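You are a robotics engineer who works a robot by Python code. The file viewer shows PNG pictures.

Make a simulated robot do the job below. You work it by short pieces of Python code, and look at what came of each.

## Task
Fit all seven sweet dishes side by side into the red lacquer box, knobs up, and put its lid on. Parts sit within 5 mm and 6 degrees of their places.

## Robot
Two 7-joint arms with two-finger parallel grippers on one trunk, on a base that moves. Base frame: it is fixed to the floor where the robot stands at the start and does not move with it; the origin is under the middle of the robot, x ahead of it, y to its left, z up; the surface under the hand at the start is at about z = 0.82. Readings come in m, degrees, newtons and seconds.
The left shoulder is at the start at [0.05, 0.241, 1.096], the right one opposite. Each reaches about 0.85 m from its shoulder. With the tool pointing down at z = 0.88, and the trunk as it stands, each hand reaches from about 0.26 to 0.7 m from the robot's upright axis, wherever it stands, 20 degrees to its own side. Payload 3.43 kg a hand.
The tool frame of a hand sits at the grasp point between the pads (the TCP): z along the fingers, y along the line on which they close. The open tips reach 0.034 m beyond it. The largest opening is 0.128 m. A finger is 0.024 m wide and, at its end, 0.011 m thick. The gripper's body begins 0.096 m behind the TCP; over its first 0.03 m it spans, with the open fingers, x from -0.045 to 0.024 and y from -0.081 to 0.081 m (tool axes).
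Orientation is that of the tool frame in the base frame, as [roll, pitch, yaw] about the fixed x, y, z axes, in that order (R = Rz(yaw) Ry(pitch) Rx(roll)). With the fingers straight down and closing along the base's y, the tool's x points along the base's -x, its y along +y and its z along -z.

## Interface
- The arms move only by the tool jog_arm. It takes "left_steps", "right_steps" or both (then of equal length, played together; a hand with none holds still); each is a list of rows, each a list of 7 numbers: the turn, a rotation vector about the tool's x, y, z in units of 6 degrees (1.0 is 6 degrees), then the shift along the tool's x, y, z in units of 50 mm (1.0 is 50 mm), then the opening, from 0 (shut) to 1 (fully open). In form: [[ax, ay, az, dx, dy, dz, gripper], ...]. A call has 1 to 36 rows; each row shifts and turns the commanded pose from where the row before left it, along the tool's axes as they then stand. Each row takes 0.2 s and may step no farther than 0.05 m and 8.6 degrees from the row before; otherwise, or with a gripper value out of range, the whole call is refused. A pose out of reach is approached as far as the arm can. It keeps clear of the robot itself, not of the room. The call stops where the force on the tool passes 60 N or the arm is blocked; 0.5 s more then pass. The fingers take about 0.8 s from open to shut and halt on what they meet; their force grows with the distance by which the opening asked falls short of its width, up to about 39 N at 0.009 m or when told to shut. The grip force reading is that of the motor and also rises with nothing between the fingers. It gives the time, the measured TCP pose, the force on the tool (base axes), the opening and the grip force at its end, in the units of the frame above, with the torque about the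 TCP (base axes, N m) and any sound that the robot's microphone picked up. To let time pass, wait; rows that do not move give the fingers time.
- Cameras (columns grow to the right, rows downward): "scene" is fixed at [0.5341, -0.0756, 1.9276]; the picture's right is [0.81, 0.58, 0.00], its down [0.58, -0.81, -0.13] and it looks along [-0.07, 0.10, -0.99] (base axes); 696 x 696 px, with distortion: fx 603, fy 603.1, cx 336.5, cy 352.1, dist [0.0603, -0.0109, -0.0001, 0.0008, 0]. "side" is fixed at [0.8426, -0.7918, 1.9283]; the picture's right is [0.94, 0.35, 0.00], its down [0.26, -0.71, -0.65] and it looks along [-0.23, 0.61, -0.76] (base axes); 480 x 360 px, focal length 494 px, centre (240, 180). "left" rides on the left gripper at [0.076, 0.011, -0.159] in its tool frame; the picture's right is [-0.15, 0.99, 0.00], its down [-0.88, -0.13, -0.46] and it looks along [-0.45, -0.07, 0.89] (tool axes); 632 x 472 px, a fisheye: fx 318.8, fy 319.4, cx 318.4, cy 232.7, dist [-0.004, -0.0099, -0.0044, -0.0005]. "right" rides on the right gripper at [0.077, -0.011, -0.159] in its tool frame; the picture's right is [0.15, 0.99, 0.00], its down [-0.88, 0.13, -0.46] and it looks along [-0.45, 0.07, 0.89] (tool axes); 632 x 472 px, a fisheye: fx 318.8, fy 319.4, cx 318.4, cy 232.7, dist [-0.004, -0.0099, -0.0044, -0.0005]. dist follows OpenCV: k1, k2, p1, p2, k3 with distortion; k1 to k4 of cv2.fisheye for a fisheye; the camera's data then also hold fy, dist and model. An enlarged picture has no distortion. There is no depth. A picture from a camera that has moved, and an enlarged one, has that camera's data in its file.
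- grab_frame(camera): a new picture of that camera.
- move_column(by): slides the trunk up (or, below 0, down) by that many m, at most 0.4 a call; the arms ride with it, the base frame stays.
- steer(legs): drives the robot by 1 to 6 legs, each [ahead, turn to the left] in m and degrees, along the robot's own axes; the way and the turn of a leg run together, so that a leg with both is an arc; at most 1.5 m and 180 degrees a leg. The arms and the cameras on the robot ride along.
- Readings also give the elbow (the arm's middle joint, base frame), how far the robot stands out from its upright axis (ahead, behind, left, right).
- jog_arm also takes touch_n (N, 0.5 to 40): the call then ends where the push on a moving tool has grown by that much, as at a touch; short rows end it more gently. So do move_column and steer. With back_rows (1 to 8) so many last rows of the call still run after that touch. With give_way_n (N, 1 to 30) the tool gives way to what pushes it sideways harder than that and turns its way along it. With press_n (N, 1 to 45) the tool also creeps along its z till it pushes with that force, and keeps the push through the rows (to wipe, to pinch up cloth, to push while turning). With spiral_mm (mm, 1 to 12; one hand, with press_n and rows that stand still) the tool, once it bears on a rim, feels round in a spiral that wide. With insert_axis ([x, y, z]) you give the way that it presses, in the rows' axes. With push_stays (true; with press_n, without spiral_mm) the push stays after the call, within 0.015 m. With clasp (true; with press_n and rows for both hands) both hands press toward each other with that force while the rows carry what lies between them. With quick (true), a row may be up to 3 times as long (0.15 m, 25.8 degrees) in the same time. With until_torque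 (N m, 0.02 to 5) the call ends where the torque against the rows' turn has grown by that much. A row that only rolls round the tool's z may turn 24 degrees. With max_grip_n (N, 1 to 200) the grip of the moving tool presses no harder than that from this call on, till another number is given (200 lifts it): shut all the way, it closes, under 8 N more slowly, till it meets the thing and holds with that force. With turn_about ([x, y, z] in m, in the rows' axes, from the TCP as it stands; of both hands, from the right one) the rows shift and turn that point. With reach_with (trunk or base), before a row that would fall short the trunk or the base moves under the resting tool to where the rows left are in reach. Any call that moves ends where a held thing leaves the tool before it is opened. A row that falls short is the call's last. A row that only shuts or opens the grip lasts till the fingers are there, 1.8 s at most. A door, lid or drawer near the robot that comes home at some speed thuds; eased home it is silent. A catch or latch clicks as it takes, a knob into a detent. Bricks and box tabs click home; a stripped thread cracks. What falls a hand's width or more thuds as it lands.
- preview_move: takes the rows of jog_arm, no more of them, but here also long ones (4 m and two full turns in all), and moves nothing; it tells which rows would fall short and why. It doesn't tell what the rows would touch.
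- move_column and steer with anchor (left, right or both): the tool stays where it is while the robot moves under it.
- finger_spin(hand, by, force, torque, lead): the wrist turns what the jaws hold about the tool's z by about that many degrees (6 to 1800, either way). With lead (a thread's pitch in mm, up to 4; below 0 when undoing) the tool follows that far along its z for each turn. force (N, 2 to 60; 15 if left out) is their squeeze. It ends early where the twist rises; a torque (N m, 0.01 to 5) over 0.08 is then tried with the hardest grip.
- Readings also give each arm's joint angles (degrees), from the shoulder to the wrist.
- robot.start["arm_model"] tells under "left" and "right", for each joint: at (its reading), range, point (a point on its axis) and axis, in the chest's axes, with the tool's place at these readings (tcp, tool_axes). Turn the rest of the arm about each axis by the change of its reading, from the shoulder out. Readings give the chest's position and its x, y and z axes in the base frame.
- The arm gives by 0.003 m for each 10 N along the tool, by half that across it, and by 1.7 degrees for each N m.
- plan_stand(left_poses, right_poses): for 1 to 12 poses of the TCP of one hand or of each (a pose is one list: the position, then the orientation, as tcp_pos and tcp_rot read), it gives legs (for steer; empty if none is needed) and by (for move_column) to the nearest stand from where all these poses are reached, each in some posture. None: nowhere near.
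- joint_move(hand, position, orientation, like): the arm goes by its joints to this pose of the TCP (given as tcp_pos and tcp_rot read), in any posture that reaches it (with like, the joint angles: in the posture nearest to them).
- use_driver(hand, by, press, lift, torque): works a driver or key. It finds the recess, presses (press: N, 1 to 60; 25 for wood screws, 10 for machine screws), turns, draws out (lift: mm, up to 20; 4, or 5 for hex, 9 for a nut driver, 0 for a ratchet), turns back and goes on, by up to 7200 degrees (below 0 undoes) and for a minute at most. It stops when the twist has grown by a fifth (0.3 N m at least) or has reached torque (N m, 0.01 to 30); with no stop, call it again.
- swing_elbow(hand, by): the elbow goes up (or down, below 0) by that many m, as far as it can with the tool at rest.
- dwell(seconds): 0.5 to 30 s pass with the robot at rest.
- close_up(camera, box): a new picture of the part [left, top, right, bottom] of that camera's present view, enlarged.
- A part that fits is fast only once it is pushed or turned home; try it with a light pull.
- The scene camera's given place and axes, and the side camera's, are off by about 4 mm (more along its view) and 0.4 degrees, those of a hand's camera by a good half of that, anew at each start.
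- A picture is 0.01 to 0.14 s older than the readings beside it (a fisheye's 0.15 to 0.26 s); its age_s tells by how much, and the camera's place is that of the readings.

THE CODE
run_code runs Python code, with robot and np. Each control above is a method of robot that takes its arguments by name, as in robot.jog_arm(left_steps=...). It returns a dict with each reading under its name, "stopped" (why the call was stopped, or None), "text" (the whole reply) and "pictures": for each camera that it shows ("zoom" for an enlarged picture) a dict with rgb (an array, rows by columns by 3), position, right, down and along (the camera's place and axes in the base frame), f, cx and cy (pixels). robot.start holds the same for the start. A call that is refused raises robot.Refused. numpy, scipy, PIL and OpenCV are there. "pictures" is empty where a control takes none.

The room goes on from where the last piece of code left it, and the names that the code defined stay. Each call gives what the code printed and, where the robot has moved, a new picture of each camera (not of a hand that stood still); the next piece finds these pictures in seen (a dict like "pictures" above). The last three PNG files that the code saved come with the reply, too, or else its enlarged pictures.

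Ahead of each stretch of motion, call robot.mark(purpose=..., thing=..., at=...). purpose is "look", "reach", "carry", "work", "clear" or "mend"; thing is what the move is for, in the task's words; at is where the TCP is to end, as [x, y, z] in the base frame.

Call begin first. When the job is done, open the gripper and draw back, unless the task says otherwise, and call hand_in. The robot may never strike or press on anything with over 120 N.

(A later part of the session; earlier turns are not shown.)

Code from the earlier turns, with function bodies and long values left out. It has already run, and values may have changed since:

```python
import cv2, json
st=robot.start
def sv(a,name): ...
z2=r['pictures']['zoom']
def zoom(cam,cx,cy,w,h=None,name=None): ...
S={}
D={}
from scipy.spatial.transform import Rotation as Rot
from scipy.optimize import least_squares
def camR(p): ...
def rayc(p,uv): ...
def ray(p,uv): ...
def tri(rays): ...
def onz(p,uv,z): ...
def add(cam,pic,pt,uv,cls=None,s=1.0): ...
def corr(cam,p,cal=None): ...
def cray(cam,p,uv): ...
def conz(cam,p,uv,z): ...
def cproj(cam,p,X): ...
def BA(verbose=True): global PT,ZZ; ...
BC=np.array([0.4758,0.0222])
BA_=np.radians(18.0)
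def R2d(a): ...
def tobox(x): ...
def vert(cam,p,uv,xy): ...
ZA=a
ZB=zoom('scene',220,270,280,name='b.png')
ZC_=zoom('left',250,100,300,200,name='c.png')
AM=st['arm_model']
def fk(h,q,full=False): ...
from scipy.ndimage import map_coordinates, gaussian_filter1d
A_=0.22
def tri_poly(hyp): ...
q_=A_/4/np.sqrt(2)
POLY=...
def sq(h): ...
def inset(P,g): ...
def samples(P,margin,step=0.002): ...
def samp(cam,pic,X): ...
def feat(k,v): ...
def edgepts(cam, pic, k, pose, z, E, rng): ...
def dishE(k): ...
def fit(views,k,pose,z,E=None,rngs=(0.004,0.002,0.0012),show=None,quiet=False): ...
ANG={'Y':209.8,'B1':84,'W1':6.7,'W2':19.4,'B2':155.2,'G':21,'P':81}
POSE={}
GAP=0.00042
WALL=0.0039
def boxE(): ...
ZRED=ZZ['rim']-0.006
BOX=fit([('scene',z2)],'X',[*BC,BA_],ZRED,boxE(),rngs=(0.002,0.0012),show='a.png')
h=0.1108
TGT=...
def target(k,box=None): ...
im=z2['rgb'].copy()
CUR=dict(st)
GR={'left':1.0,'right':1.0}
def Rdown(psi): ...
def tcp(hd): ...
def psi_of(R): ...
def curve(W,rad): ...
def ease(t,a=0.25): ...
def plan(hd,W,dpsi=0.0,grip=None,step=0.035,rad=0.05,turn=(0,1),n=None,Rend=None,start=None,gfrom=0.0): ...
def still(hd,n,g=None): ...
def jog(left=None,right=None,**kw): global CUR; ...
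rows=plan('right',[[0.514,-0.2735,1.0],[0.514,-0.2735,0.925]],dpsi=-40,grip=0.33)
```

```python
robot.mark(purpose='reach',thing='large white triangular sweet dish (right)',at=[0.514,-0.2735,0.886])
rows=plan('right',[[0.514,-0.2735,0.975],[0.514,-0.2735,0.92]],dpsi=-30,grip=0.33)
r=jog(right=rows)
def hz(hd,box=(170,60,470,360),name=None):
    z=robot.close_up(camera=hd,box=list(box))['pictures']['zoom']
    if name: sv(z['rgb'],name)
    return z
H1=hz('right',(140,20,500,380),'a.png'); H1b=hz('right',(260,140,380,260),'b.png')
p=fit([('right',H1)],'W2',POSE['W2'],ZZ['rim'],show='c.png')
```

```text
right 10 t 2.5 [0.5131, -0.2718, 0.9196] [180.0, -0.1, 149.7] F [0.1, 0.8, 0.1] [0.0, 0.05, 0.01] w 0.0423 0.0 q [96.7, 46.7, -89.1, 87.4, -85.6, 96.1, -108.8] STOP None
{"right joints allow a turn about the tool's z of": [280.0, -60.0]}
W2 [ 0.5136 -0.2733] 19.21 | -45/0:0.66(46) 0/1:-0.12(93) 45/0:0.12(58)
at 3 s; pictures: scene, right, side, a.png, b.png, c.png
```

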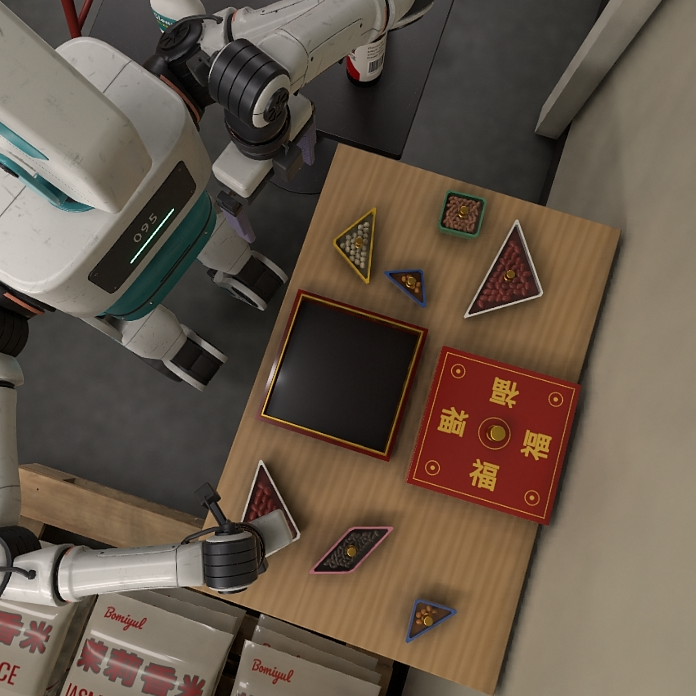

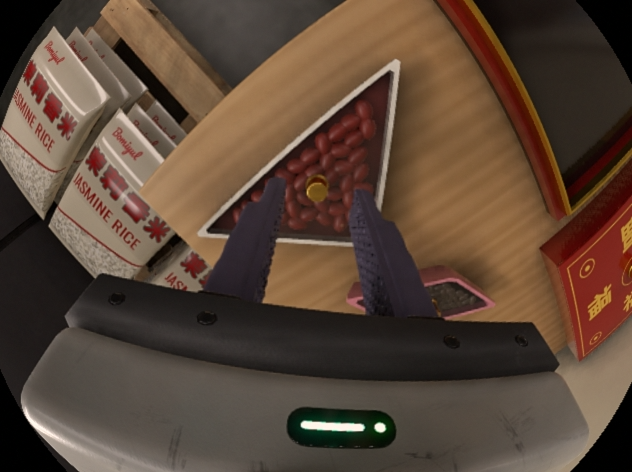

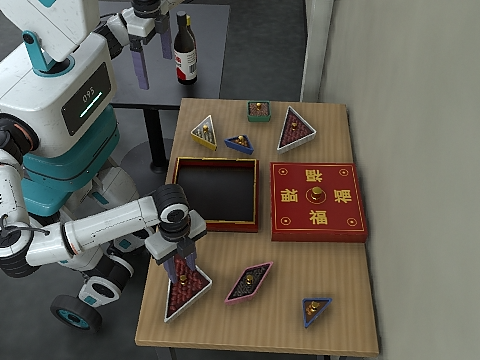

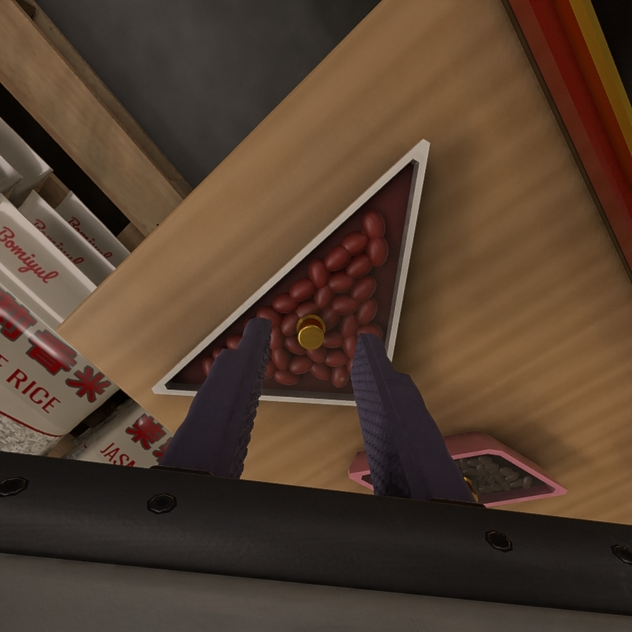

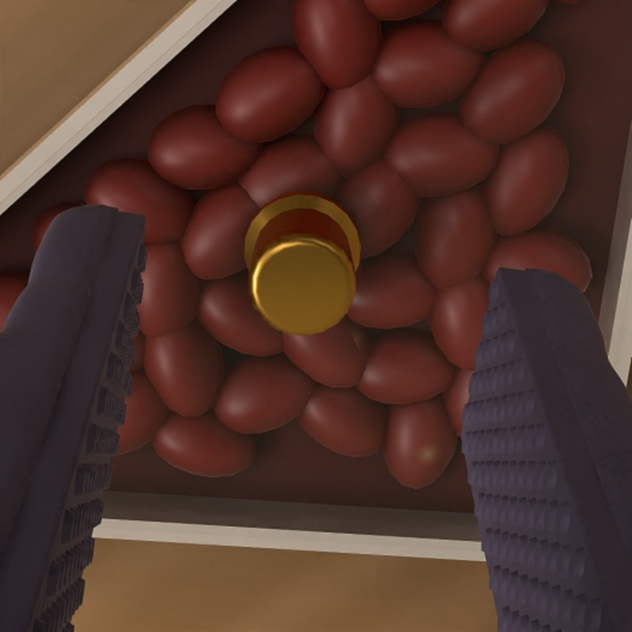

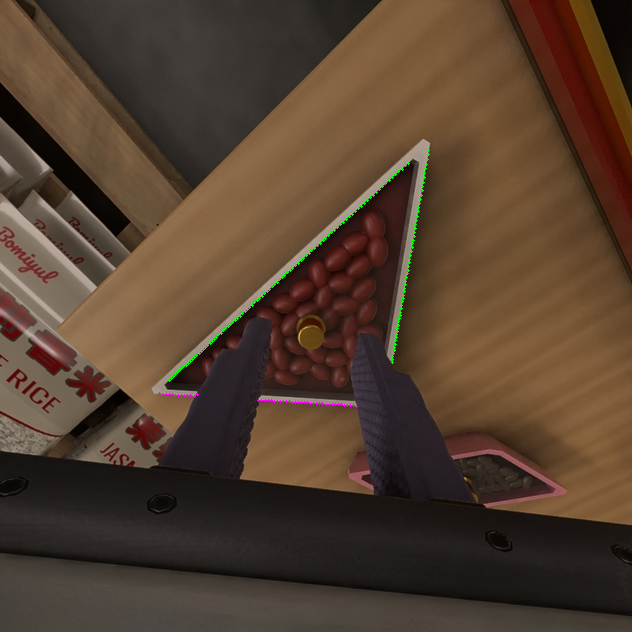

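```python
add('right',H1b,'kW2',(302.5,285),s=3)
for pt,uv in {'W2_0':(423,140.5),'W2_1':(430.5,143),'W2_5':(153,386.5),'W2_4':(154.5,393),'P_0':(567,490),'P_1':(565,493.5)}.items(): add('right',H1,pt,uv,s=1.5)
BA()
p0,R0_=tcp('right')
for uv in [(145,215),(497,268)]:
    o,d=cray('right',H1b,uv); o=R0_.inv().apply(o-p0); d=R0_.inv().apply(d)
    print([ (o+d*(z-o[2])/d[2]) for z in (0.03,0.034)])
ZX=zoom('scene',345,375,190)
ZRED=ZZ['rim']-0.006
BOX=fit([('scene',ZX)],'X',BOX,ZRED,boxE(),rngs=(0.002,0.0012),show='a.png')
p=fit([('right',H1)],'W2',POSE['W2'],ZZ['rim'])
print(conz('right',H1b,(302.5,285),ZZ['knob']),conz('right',H1b,(302.5,249),ZZ['rim']+0.001))
print(r['text'])
```

```text
scene [-2.8055 -0.4949  1.3302] [ 0.7344  0.0376 -0.066 ]
side [1.2118 0.6259 1.2768] [0.0595 0.42   0.0549]
left [-0.034  -0.1429 -1.8938] [ 0.0572 -0.0338  0.0766]
right [0.4463 0.7304 1.5624] [-0.1114  0.1987  0.0084]
{'gold': (np.float64(0.8533), np.float64(0.0024)), 'knob': (np.float64(0.8653), np.float64(0.0023)), 'lid': (np.float64(0.862), np.float64(0.0023)), 'lidc': (np.float64(0.8595), np.float64(0.0023)), 'lknob': (np.float64(0.8856), np.float64(0.0024)), 'red': (np.float64(0.8426), np.float64(0.0023)), 'rim': (np.float64(0.8478), np.float64(0.0023))}
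rms 0.4903355909089208
X_0 [0.3183 0.102  0.8426] [0.0011 0.0012]
X_1 [0.556  0.1788 0.8426] [0.0016 0.0015]
X_2 [ 0.6328 -0.0574  0.8426] [0.0015 0.0011]
X_3 [0.3293 0.0973 0.8533] [0.0012 0.0012]
X_4 [0.5503 0.1695 0.8533] [0.0015 0.0015]
X_5 [ 0.6228 -0.0527  0.8533] [0.0015 0.0011]
X_g3 [ 0.4012 -0.1241  0.8533] [0.0011 0.001 ]
X_r3 [ 0.3954 -0.1347  0.8426] [0.001  0.0009]
kB1 [0.4796 0.2293 0.8653] [0.0014 0.0015]
kB2 [ 0.8304 -0.2318  0.8653] [0.0018 0.0012]
kG [0.4822 0.3942 0.8653] [0.0016 0.0019]
kL [0.7512 0.0895 0.8856] [0.0018 0.0014]
kP [ 0.6645 -0.217   0.8653] [0.0014 0.001 ]
kW1 [0.6175 0.3427 0.8653] [0.0018 0.0018]
kW2 [ 0.5139 -0.2733  0.8653] [0.0011 0.0008]
kY [0.3598 0.2352 0.8653] [0.0013 0.0015]
[array([ 0.0132, -0.0225,  0.03  ]), array([ 0.0119, -0.0228,  0.034 ])]
[array([0.0129, 0.0207, 0.03  ]), array([0.0116, 0.0214, 0.034 ])]
X [0.4758 0.0223] 18.04 | -180/0:0.48(46) -180/2:-0.70(74) -90/0:-0.04(80) -90/2:0.26(74) 0/0:0.16(80) 0/2:-0.20(74) 90/0:-0.03(80) 90/2:0.22(74)
W2 [ 0.5138 -0.2733] 19.21 | -45/0:0.60(46) 0/1:-0.10(93) 45/0:0.19(58)
[ 0.5137 -0.2735  0.8653] [ 0.514  -0.2737  0.8488]
time: 2.5
left_tcp_pos: [0.2689, 0.1439, 1.1439]
left_tcp_rot: [-180.0, 0.0, -179.9]
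left_ft_force: [-0.2, 0.6, 1.1]
left_ft_torque: [0.03, -0.03, -0.04]
left_gripper_width: 0.1281
left_finger_force: 0.0
left_joint angles: [121.6, 36.2, -65.2, 112.5, -45.4, 115.2, -87.1]
left_elbow: [0.2649, 0.4113, 1.2389]
right_tcp_pos: [0.5131, -0.2718, 0.9196]
right_tcp_rot: [180.0, -0.1, 149.7]
right_ft_force: [0.1, 0.8, 0.1]
right_ft_torque: [0.0, 0.05, 0.01]
right_gripper_width: 0.0423
right_finger_force: 0.0
right_joint angles: [96.7, 46.7, -89.1, 87.4, -85.6, 96.1, -108.8]
right_elbow: [0.2754, -0.4537, 1.1223]
right joints allow a turn about the tool's z of: [280.0, -60.0]
trunk travel left (down, up): [-0.267, 0.134]
robot x, y, heading: [-0.0003, 0.0, 0.0]
stands out: [0.567, 0.28, 0.478, 0.516]
chest position: [0.0009, -0.0007, 1.0954]
chest axes: [[1.0, 0.0, 0.0], [0.0, 1.0, 0.0], [0.0, 0.0, 1.0]]
at 3 s; pictures: a.png
```

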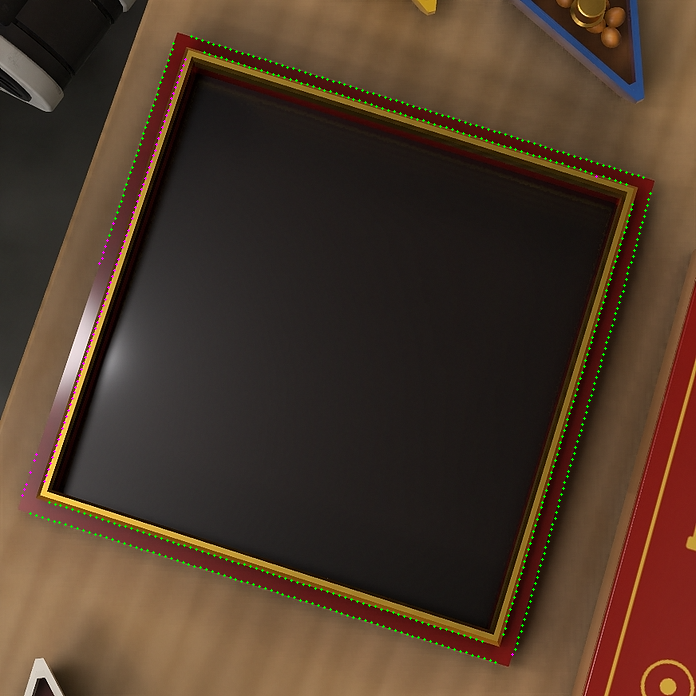

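```python
r=jog(right=plan('right',[[0.5141,-0.2729,0.886]],n=4),touch_n=6)
if r['stopped'] is None:
    r=jog(right=still('right',1,0.0),max_grip_n=30)
H2=hz('right',(140,20,500,380)); hz('right',(260,140,380,260),'b.png')
p=fit([('right',H2)],'W2',POSE['W2'],ZZ['rim'],show='c.png')
a=zoom('side',186,272,64); sv(cv2.resize(a['rgb'],None,fx=2,fy=2,interpolation=cv2.INTER_CUBIC),'a.png')
```

```text
right 4 t 4.3 [0.5135, -0.2756, 0.8855] [180.0, 0.0, 149.7] F [0.1, 0.8, 0.0] [0.0, -0.01, -0.02] w 0.0423 0.0 q [93.3, 47.3, -90.1, 88.1, -87.8, 92.5, -108.9] STOP None
{"right joints allow a turn about the tool's z of": [280.0, -60.0]}
right 1 t 5.6 [0.5148, -0.2731, 0.8867] [-179.9, 0.1, 149.7] F [0.3, 0.0, -0.5] [-0.01, -0.03, -0.05] w 0.0141 27.1 q [93.3, 47.1, -90.1, 87.9, -87.8, 92.5, -108.9] STOP None
{'left_mean force': [0.23, 0.09, -0.06], 'right_mean force': [0.07, 0.0, 0.18], "right joints allow a turn about the tool's z of": [280.0, -60.0]}
W2 [ 0.5151 -0.2716] 19.17 | -45/0:0.81(38) 0/1:-0.12(93) 45/0:0.11(70)
at 6 s; pictures: scene, right, side, b.png, c.png, a.png
```

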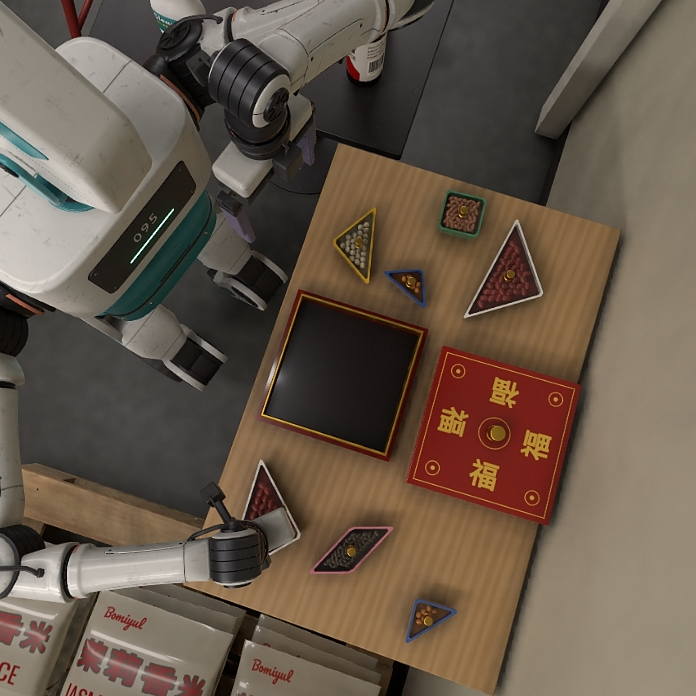

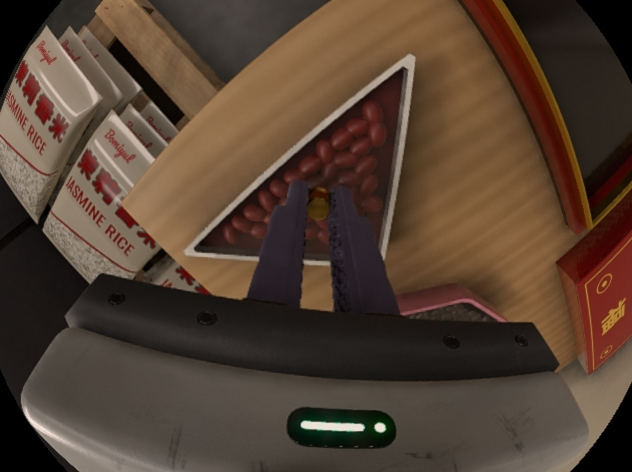

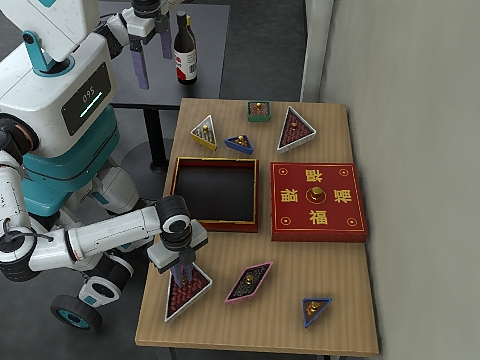

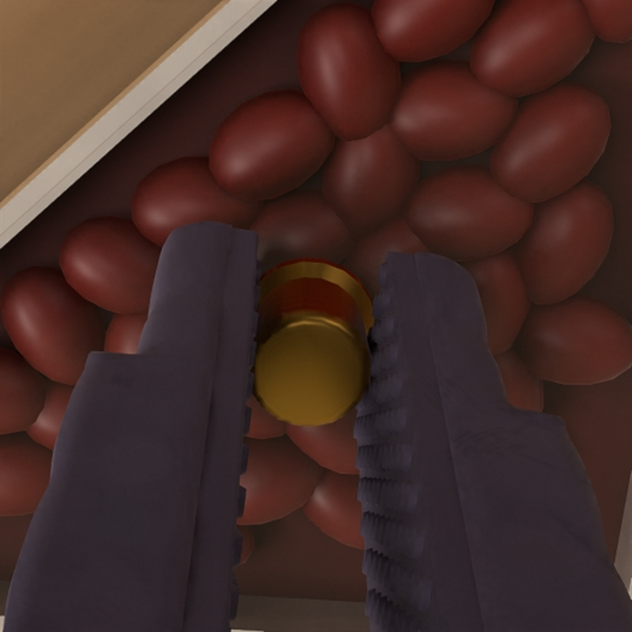

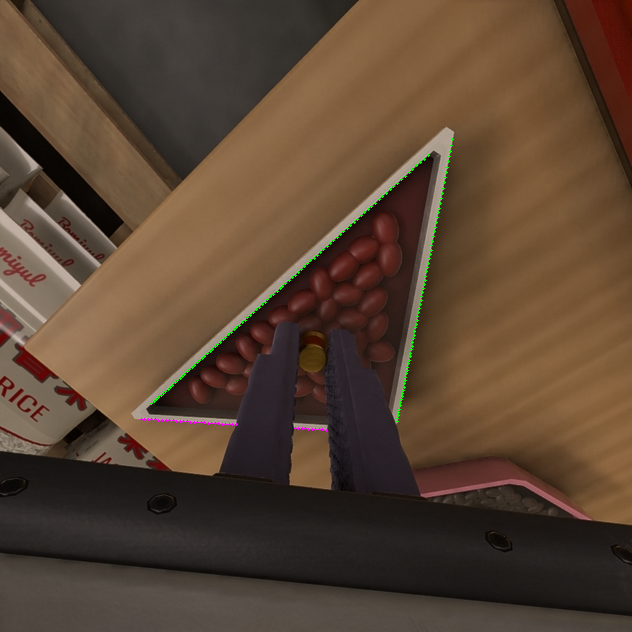

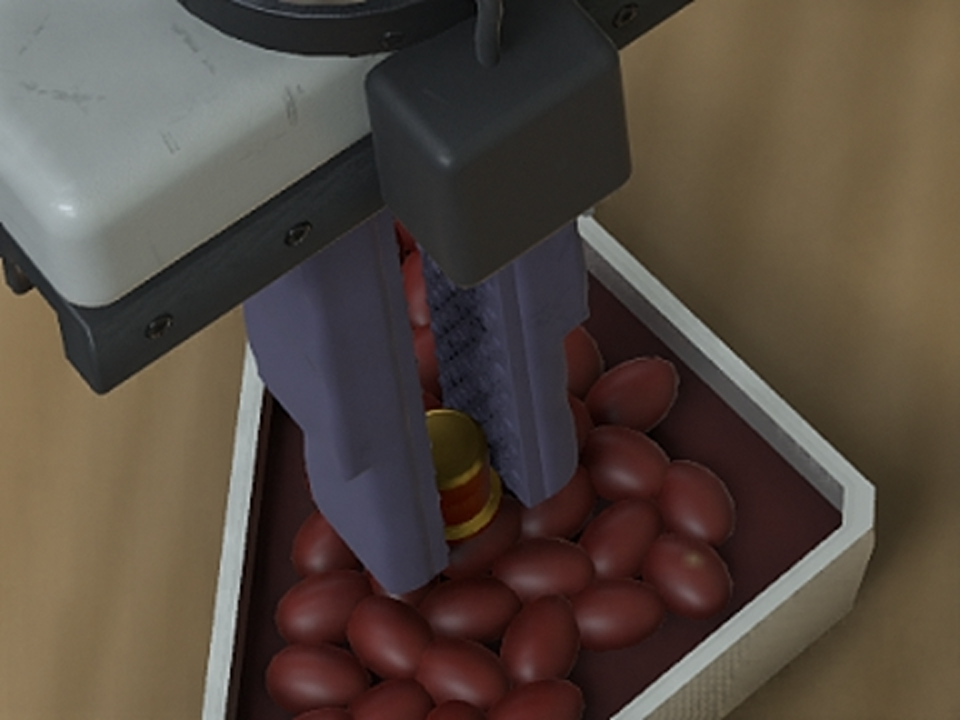

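```python
print(H1['position'],H2['position'],st['pictures']['right']['position'])
for pic,pos,rot in [(st['pictures']['right'],st['right_tcp_pos'],st['right_tcp_rot']),(H1,[0.5131, -0.2718, 0.9196],[180.0, -0.1, 149.7]),(H2,[0.5148, -0.2731, 0.8867],[-179.9, 0.1, 149.7])]:
    R=Rot.from_euler('xyz',rot,degrees=True); print(R.inv().apply(np.array(pic['position'])-pos), camR(pic).T@(np.array(pos)-pic['position']))
a=zoom('side',188,284,110); fit([('side',a)],'W2',POSE['W2'],ZZ['rim']); fit([('side',D['W2'])],'W2',POSE['W2'],ZZ['rim'])
fit([('right',H2)],'P',POSE['P'],ZZ['rim']);fit([('right',H1)],'P',POSE['P'],ZZ['rim'])
for q in ([96.7, 46.7, -89.1, 87.4, -85.6, 96.1, -108.8],[93.3, 47.3, -90.1, 88.1, -87.8, 92.5, -108.9],[93.3, 47.1, -90.1, 87.9, -87.8, 92.5, -108.9]): print(fk('right',q)[0]+[0,0,1.096])
```

```text
[ 0.4412 -0.245   1.0784] [ 0.4435 -0.2448  1.045 ] [ 0.3516 -0.1169  1.1981]
[ 0.0767 -0.0117 -0.1589] [ 0.0001 -0.0033  0.1768]
[ 0.0759 -0.0131 -0.1587] [ 0.0019 -0.0037  0.1763]
[ 0.0756 -0.0118 -0.1584] [ 0.0003 -0.0037  0.1759]
W2 [ 0.5143 -0.2729] 19.3 | -180/0:0.00(72) 45/0:0.00(38) 135/1:0.00(64)
W2 [ 0.514  -0.2734] 19.33 | -180/0:0.00(101) 45/0:-0.00(70) 135/1:0.00(64)
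P [ 0.6669 -0.2161] 80.67 | -135/1:-0.01(26) -90/1:-0.01(27)
P [ 0.6659 -0.2167] 80.92 | -135/0:0.17(10) -135/1:-0.10(26) -90/0:0.18(28) -90/1:-0.51(13)
[ 0.5133 -0.2728  0.9196]
[ 0.514  -0.2747  0.8862]
[ 0.5147 -0.2739  0.8863]
at 6 s; pictures: 052_zoom.png
```

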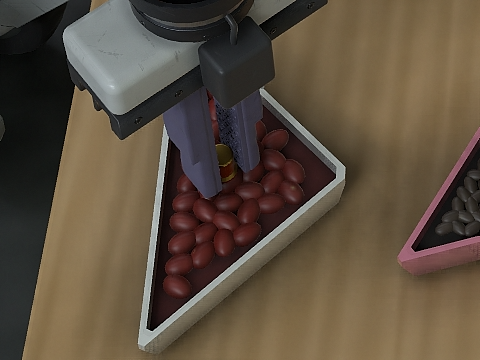

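```python
CMD={'right':(np.array([0.5143,-0.2739,0.8862]),Rdown(-30.2)),'left':(np.array([0.269,0.1437,1.1439]),Rdown(0.05))}
def meas(hd):
    c=np.array(CUR['robot x, y, heading']); Rb=Rot.from_euler('z',c[2],degrees=True)
    P,R=fk(hd,CUR[hd+'_joint angles']); P=Rb.apply(P)+[c[0],c[1],CUR['chest position'][2]]
    return (P+np.array(CUR[hd+'_tcp_pos']))/2,Rot.from_euler('xyz',CUR[hd+'_tcp_rot'],degrees=True)
def tcp(hd): return CMD[hd]
_jog=jog
def jog(left=None,right=None,**kw):
    r=_jog(left,right,**kw)
    for hd,rows in (('left',left),('right',right)):
        if rows:
            p,R=CMD[hd]
            for w in rows:
                p=p+R.apply(np.array(w[3:6])*0.05); R=R*Rot.from_rotvec(np.radians(np.array(w[:3])*6))
            CMD[hd]=(p,R) if r['stopped'] is None else meas(hd)
            print('  cmd',CMD[hd][0],round(psi_of(CMD[hd][1]),2),'meas-cmd',(meas(hd)[0]-CMD[hd][0])*1000)
    for l in r['text'].split('\n'):
        if 'sound' in l or 'heard' in l: print(l)
    return r
t=target('W2'); p0=CMD['right'][0]
robot.mark(purpose='carry',thing='large white triangular sweet dish (right)',at=[t[0],t[1],0.894])
rows=plan('right',[[p0[0],p0[1],0.962],[t[0],t[1]-0.0005,0.962],[t[0],t[1]-0.0005,0.929]],dpsi=-1.25,step=0.035,rad=0.04)
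print(robot.preview_move(right_steps=rows)['text'])
r=jog(right=rows)
H3=hz('right',(120,0,520,400),'a.png')
zr=CMD['right'][0][2]-0.0382
p=fit([('right',H3)],'W2',t,zr,show='b.png')
b=fit([('right',H3)],'X',BOX,ZRED,boxE(),rngs=(0.003,0.002,0.0012),show='c.png')
a=zoom('side',205,190,120); fit([('side',a)],'W2',t,zr)
a=zoom('scene',335,370,190); fit([('scene',a)],'W2',t,zr); print(t)
```

```text
every row is in reach
right 15 t 9.1 [0.4059, -0.0037, 0.9287] [179.9, 0.0, 148.6] F [1.1, 0.0, -2.5] [0.04, 0.0, 0.01] w 0.014 26.8 q [99.7, 14.5, -88.7, 97.6, -80.3, 92.2, -65.2] STOP None
{"right joints allow a turn about the tool's z of": [280.0, -100.0]}
  cmd [ 0.4056 -0.0011  0.929 ] -31.45 meas-cmd [-0.1692 -2.3338 -0.6869]
W2 [ 0.4056 -0.0017] 18.17 | -45/0:0.76(38) 0/1:-0.12(93) 45/0:0.11(70)
X [0.475  0.0203] 17.85 | -90/0:0.77(3) 0/0:0.00(42) 90/0:0.02(80) 90/2:-0.08(74)
W2 [ 0.4051 -0.0008] 18.33 | -180/0:0.07(75) 45/0:0.09(45) 135/1:-0.05(64)
W2 [ 0.405  -0.0008] 18.14 | -180/0:0.21(51) 45/0:0.09(39) 135/1:-0.10(64)
[ 0.4056 -0.0006  0.3149]
at 9 s; pictures: scene, right, side, a.png, b.png, c.png
```

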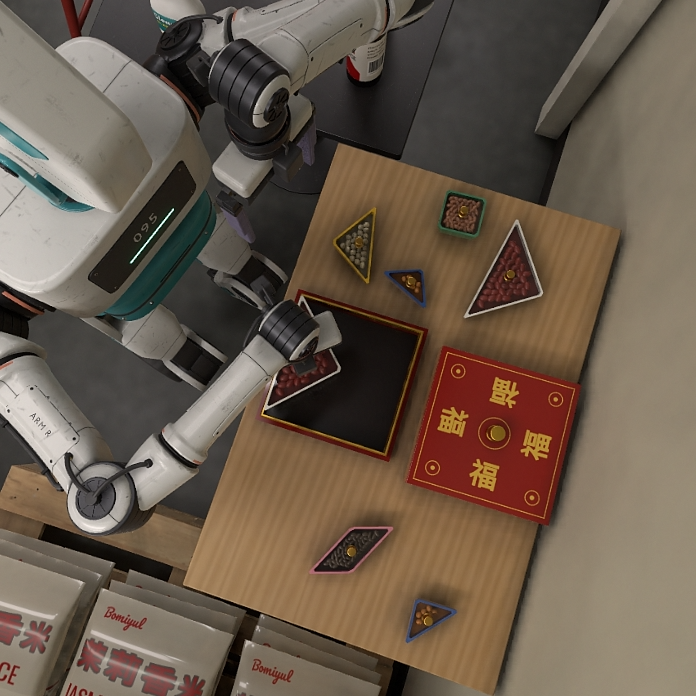

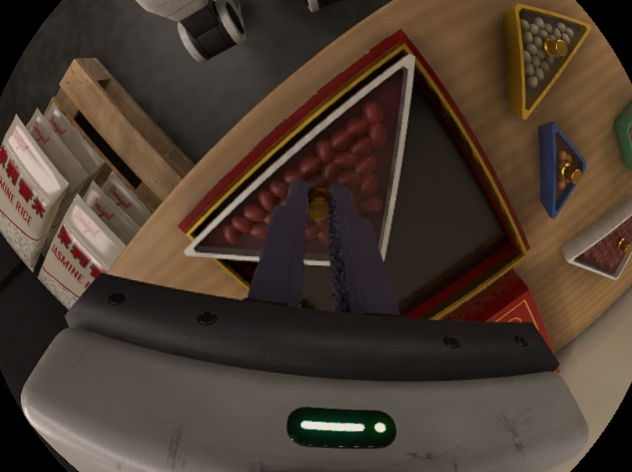

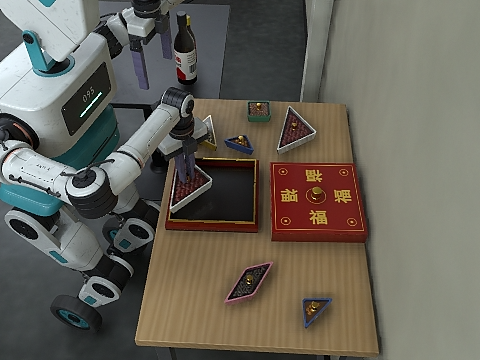

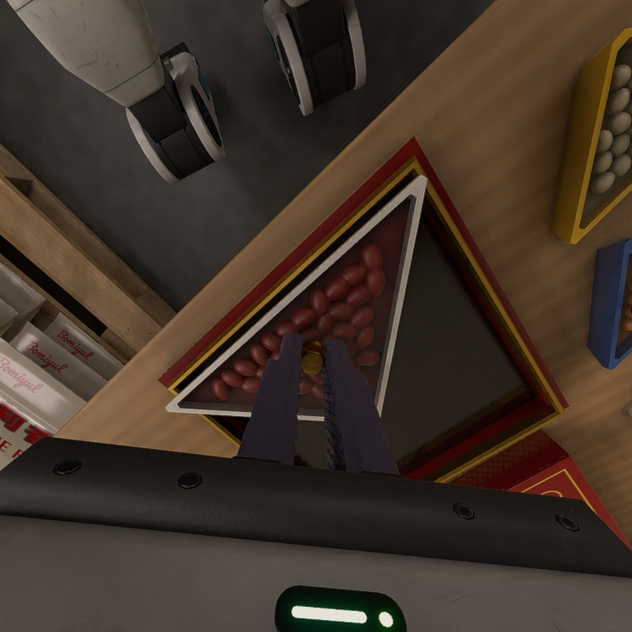

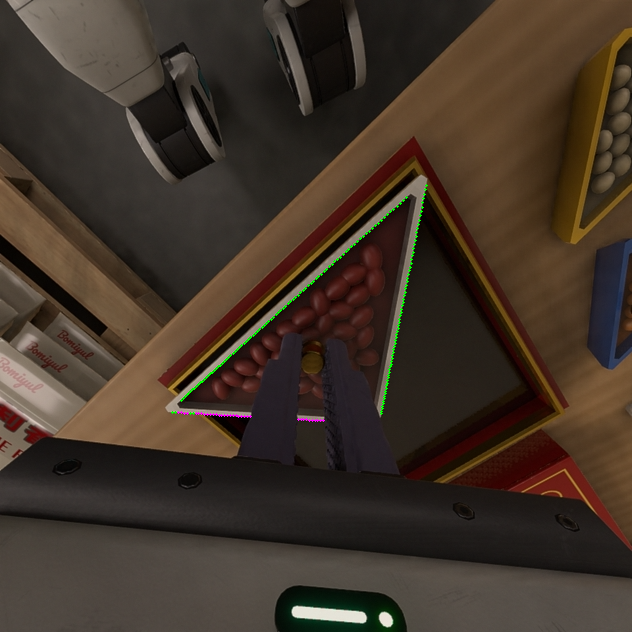

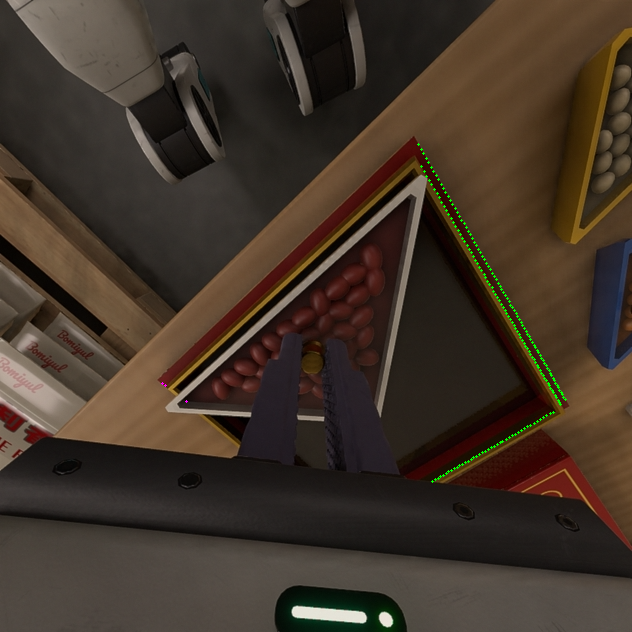

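```python
p0=CMD['right'][0]
r=jog(right=plan('right',[[p0[0]+0.0004,p0[1]+0.0001,0.8935]],dpsi=-0.1,n=6),touch_n=6)
zr=meas('right')[0][2]-0.0382
a=zoom('side',205,190,120); fit([('side',a)],'W2',t,zr); sv(cv2.resize(a['rgb'],None,fx=2,fy=2,interpolation=cv2.INTER_CUBIC),'a.png')
a=zoom('scene',345,375,190,name='b.png'); fit([('scene',a)],'W2',t,zr); b=fit([('scene',a)],'X',BOX,ZRED,boxE(),rngs=(0.002,0.0012))
```

```text
right 6 t 11.1 [0.4052, -0.0031, 0.8941] [180.0, 0.1, 148.6] F [-1.2, 1.4, 0.2] [-0.1, 0.05, -0.02] w 0.014 27.2 q [96.5, 14.5, -91.2, 98.6, -83.8, 89.3, -64.7] STOP None
{"right joints allow a turn about the tool's z of": [240.0, -100.0]}
  cmd [ 0.406  -0.001   0.8935] -31.55 meas-cmd [-1.1355 -1.7405  0.5363]
W2 [0.4045 0.0001] 18.21 | -180/0:0.00(76) 45/0:0.01(45) 135/1:-0.00(64)
W2 [ 0.4047 -0.0001] 18.13 | -180/0:0.09(45) 45/0:0.01(39) 135/1:-0.01(64)
X [0.4758 0.0223] 18.02 | -180/0:0.47(22) -180/2:-0.68(29) -90/0:-0.03(80) -90/2:0.29(74) 0/0:0.20(80) 0/2:-0.20(74) 90/0:0.00(80) 90/2:0.21(74)
at 11 s; pictures: scene, right, side, a.png, b.png
```

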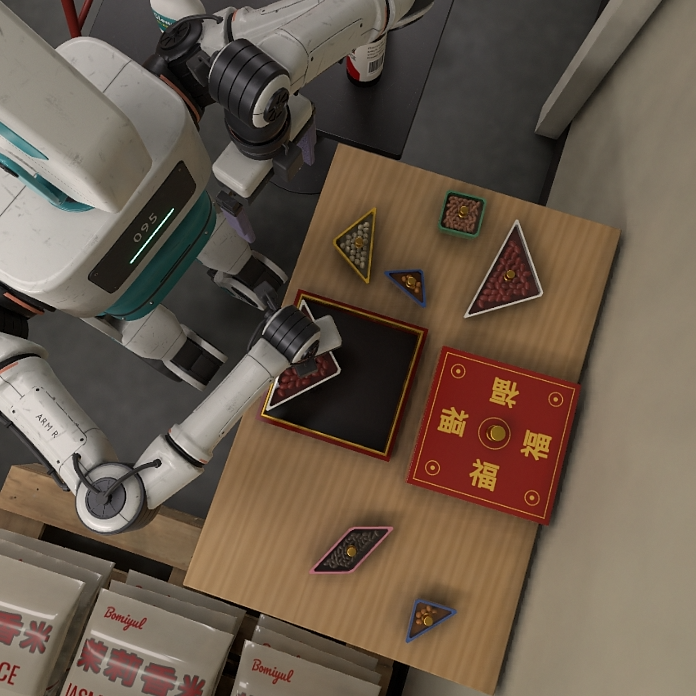

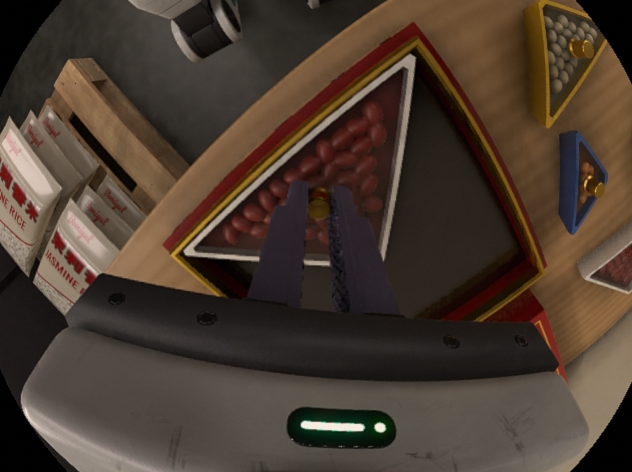

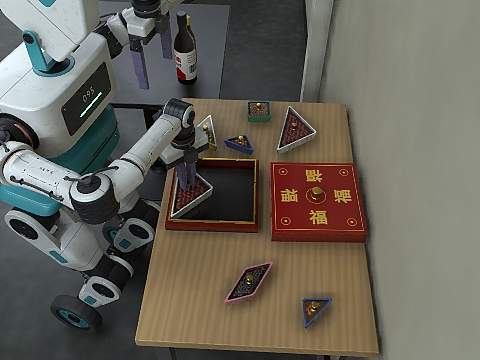

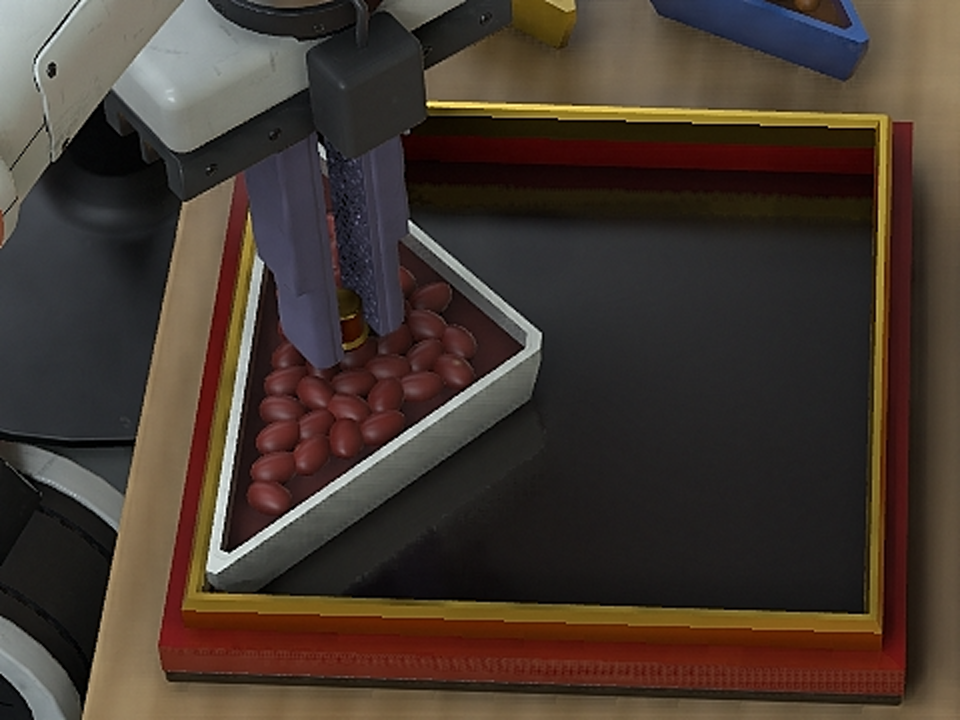

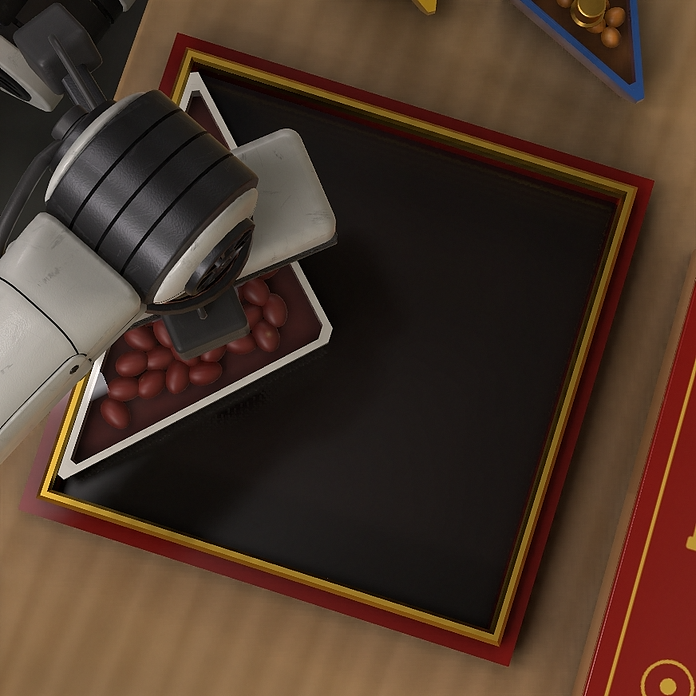

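```python
p0=CMD['right'][0]
robot.mark(purpose='clear',thing='large white triangular sweet dish (right)',at=[0.4376,-0.4115,0.97])
rows=still('right',1,0.28)+plan('right',[[p0[0],p0[1],0.97],[0.4376,-0.4115,0.97]],dpsi=-38,grip=0.28,rad=0.045,turn=(0.25,1),step=0.042)
print(robot.preview_move(right_steps=rows)['text'])
r=jog(right=rows)
ZIN=ZZ['rim']+0.0075
a=zoom('scene',345,375,190,name='b.png'); PL={'W2':fit([('scene',a)],'W2',t,ZIN)}
print('bottle base',tri([cray('scene',st['pictures']['scene'],(364,70)),cray('side',st['pictures']['side'],(187,77))]))
xb=tri([cray('scene',st['pictures']['scene'],(364,70)),cray('side',st['pictures']['side'],(187,77))])[0]
print('top',vert('side',st['pictures']['side'],(181,13),xb))
k='W1'; kp=PT['k'+k]
rows=plan('left',[[kp[0]-0.02,kp[1]-0.01,1.0],[kp[0],kp[1],0.92]],dpsi=95,grip=0.3,step=0.042)
print(len(rows),robot.preview_move(left_steps=rows)['text'])
```

```text
every row is in reach
right 16 t 15.2 [0.4376, -0.4123, 0.9698] [179.8, -0.2, 110.7] F [0.0, -0.2, 0.2] [-0.03, -0.03, 0.01] w 0.036 0.1 q [103.3, 70.2, -86.8, 96.0, -83.6, 104.9, -83.9] STOP None
{"right joints allow a turn about the tool's z of": [250.0, -80.0]}
  cmd [ 0.4376 -0.4115  0.97  ] -69.55 meas-cmd [-0.023  -1.1147 -0.1734]
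W2 [ 0.4048 -0.0001] 18.1 | -180/0:0.10(101) 45/0:0.10(70) 135/1:-0.10(64)
bottle base (array([0.1394, 0.5685, 0.7578]), [np.float64(0.0005273687949027924), np.float64(0.000527368794902786)])
top [0.139  0.5683 1.0253]
16 every row is in reach
at 15 s; pictures: scene, right, side, b.png
```

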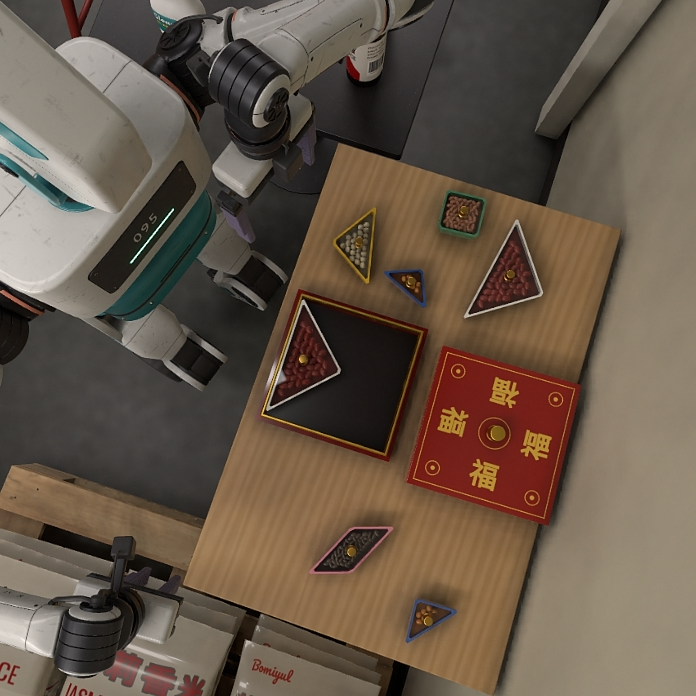

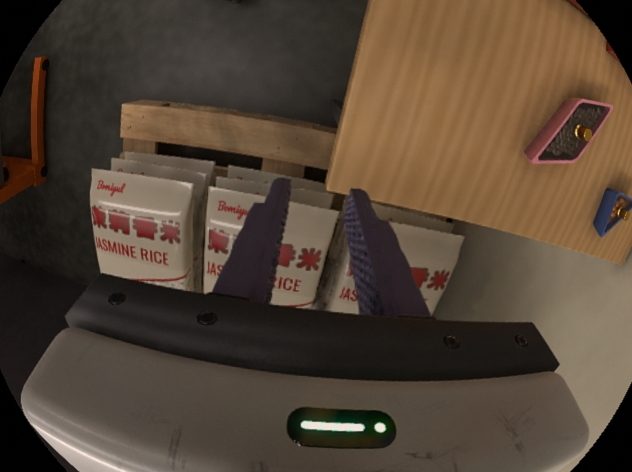

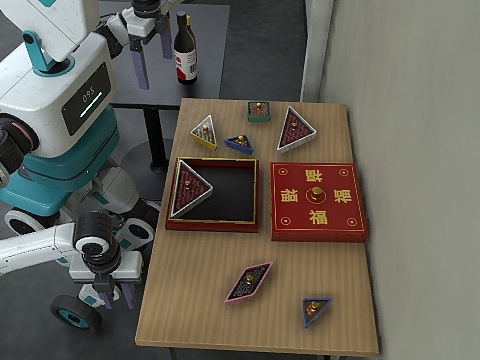

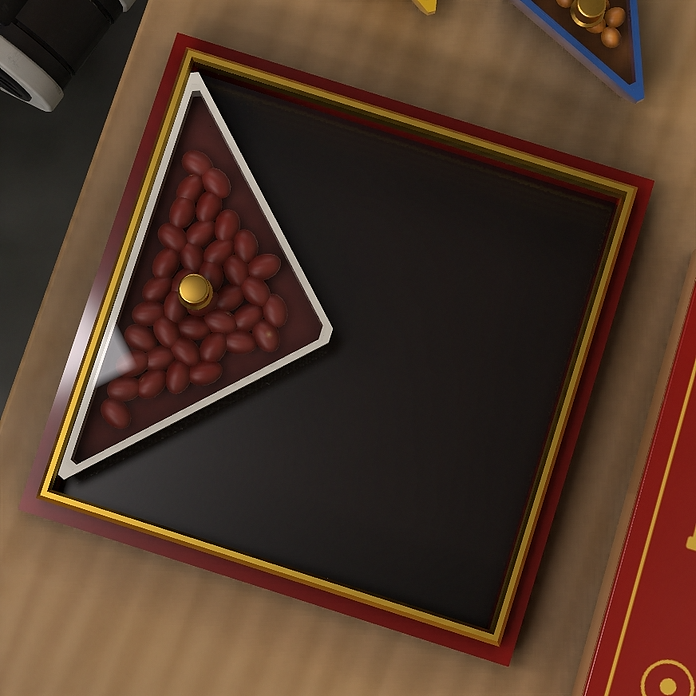

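```python
robot.mark(purpose='reach',thing='large white triangular sweet dish (left)',at=[kp[0],kp[1],0.886])
r=jog(left=rows); print(r['left_elbow'])
H4=hz('left',(140,20,500,380),'a.png'); H4b=hz('left',(260,140,380,260),'b.png')
p=fit([('left',H4)],'W1',POSE['W1'],ZZ['rim'],show='c.png')
def camtcp(hd,pic):
    # TCP that belongs to this picture's stated camera pose
    return np.array(pic['position'])+camR(pic)@np.array([0,-0.0035,0.1767])
print(camtcp('left',H4),camtcp('right',H1),camtcp('right',H2),camtcp('right',H3))
```

```text
left 16 t 18.9 [0.6184, 0.3428, 0.9217] [179.8, 0.1, -84.9] F [0.4, 0.1, -0.9] [0.04, 0.01, 0.02] w 0.0385 0.0 q [102.7, 30.5, -108.4, 43.6, -73.9, 90.2, -73.7] STOP None
{"left joints allow a turn about the tool's z of": [100.0, -250.0]}
  cmd [0.6175 0.3427 0.92  ] 95.05 meas-cmd [ 0.5232 -0.263   1.3426]
[0.3203, 0.3811, 1.1517]
W1 [0.6161 0.3382] 6.76 | -180/0:-0.01(59) -45/0:0.01(70) 45/0:0.00(52)
[0.6186 0.3428 0.9207] [ 0.5127 -0.2737  0.9194] [ 0.5152 -0.2736  0.8861] [ 0.4055 -0.0038  0.9288]
at 19 s; pictures: scene, left, side, a.png, b.png, c.png
```

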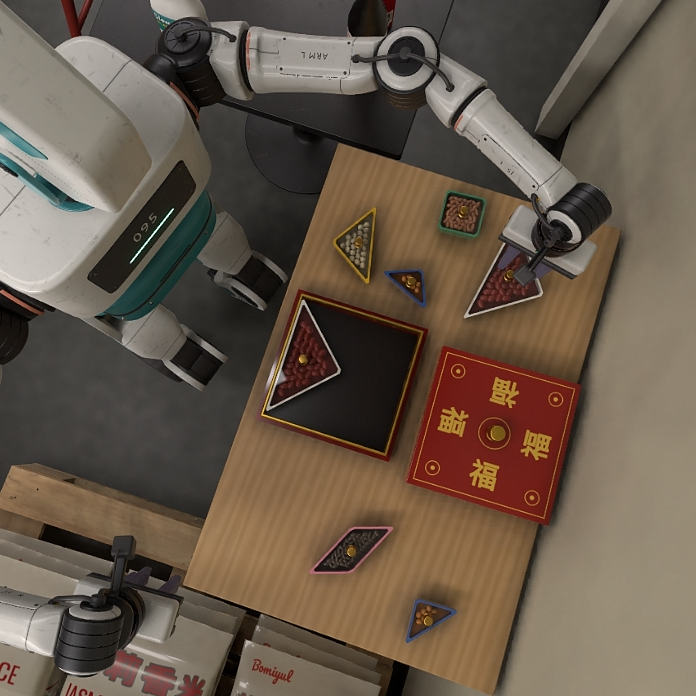

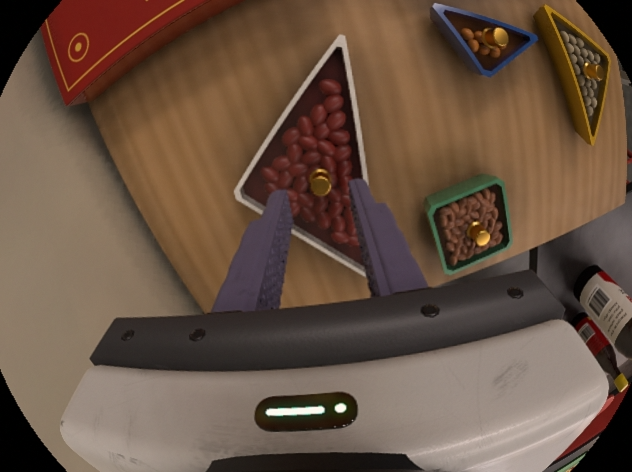

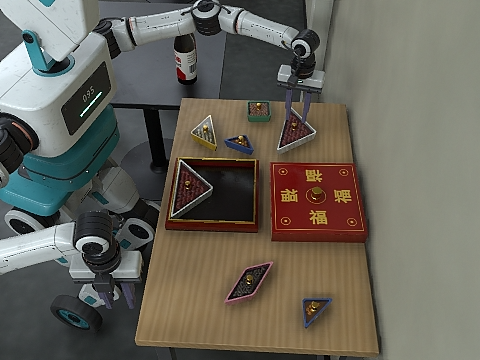

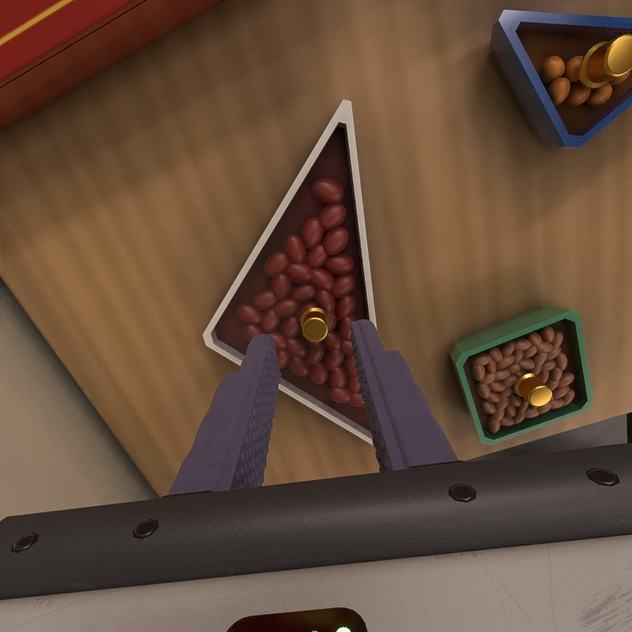

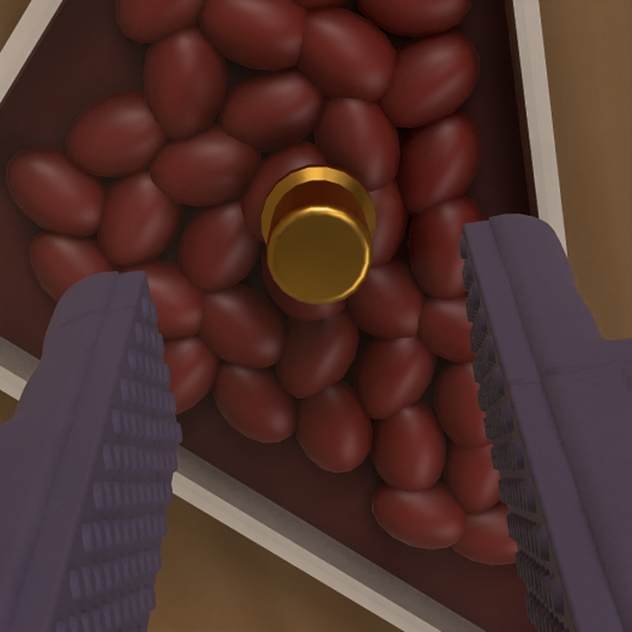

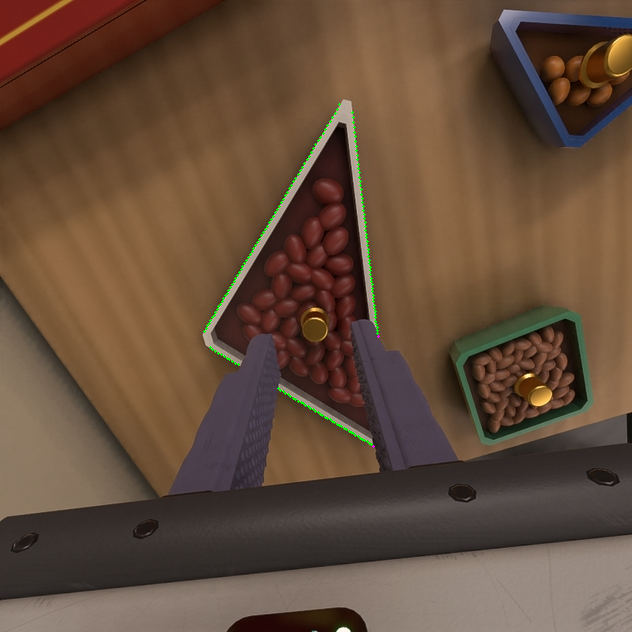

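```python
def toolray(hd,pic,uv):
    o,d=cray(hd,pic,uv); R=Rot.from_euler('xyz',CUR[hd+'_tcp_rot'],degrees=True)
    return R.inv().apply(o-camtcp(hd,pic)),R.inv().apply(d)
def toolpt(hd,pic,uv,z):
    o,d=toolray(hd,pic,uv); return o+d*(z-o[2])/d[2]
for uv in [(146,273),(463,224)]: print('tip',toolpt('left',H4b,uv,0.034))
print('knob',toolpt('left',H4b,(319,255),0.9207-ZZ['knob']),toolpt('left',H4b,(319,222),0.9207-ZZ['rim']-0.001))
for k in ('G','B1','Y','W1'): fit([('left',seen['left'])],k,POSE[k]+[-0.001,-0.004,0],ZZ['rim']); print(POSE[k])
a=zoom('side',298,118,64); sv(cv2.resize(a['rgb'],None,fx=2,fy=2,interpolation=cv2.INTER_CUBIC),'a.png'); T1=a
T2=zoom('scene',520,265,100,name='b.png')
```

```text
tip [ 0.013  -0.0187  0.034 ]
tip [0.0133 0.0217 0.034 ]
knob [0.0049 0.0025 0.0554] [0.0044 0.0026 0.0719]
G [0.481  0.3893] 21.09 | -180/0:0.01(31) 90/0:-0.01(31) 90/1:0.05(28) 180/1:0.00(28)
[0.4821 0.3941 0.3657]
B1 [0.4784 0.2245] 83.78 | -180/0:-0.10(46) 45/0:-0.10(31) 135/1:0.10(25)
[0.4796 0.229  1.4623]
Y [0.3584 0.2301] 210.14 | 0/1:0.00(61) 45/0:0.09(39)
[0.3598 0.2348 3.6641]
W1 [0.6164 0.3379] 6.72 | -180/0:-0.10(57) -45/0:0.00(70) 45/0:-0.10(51)
[0.6173 0.3431 0.1178]
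at 19 s; pictures: a.png, b.png
```

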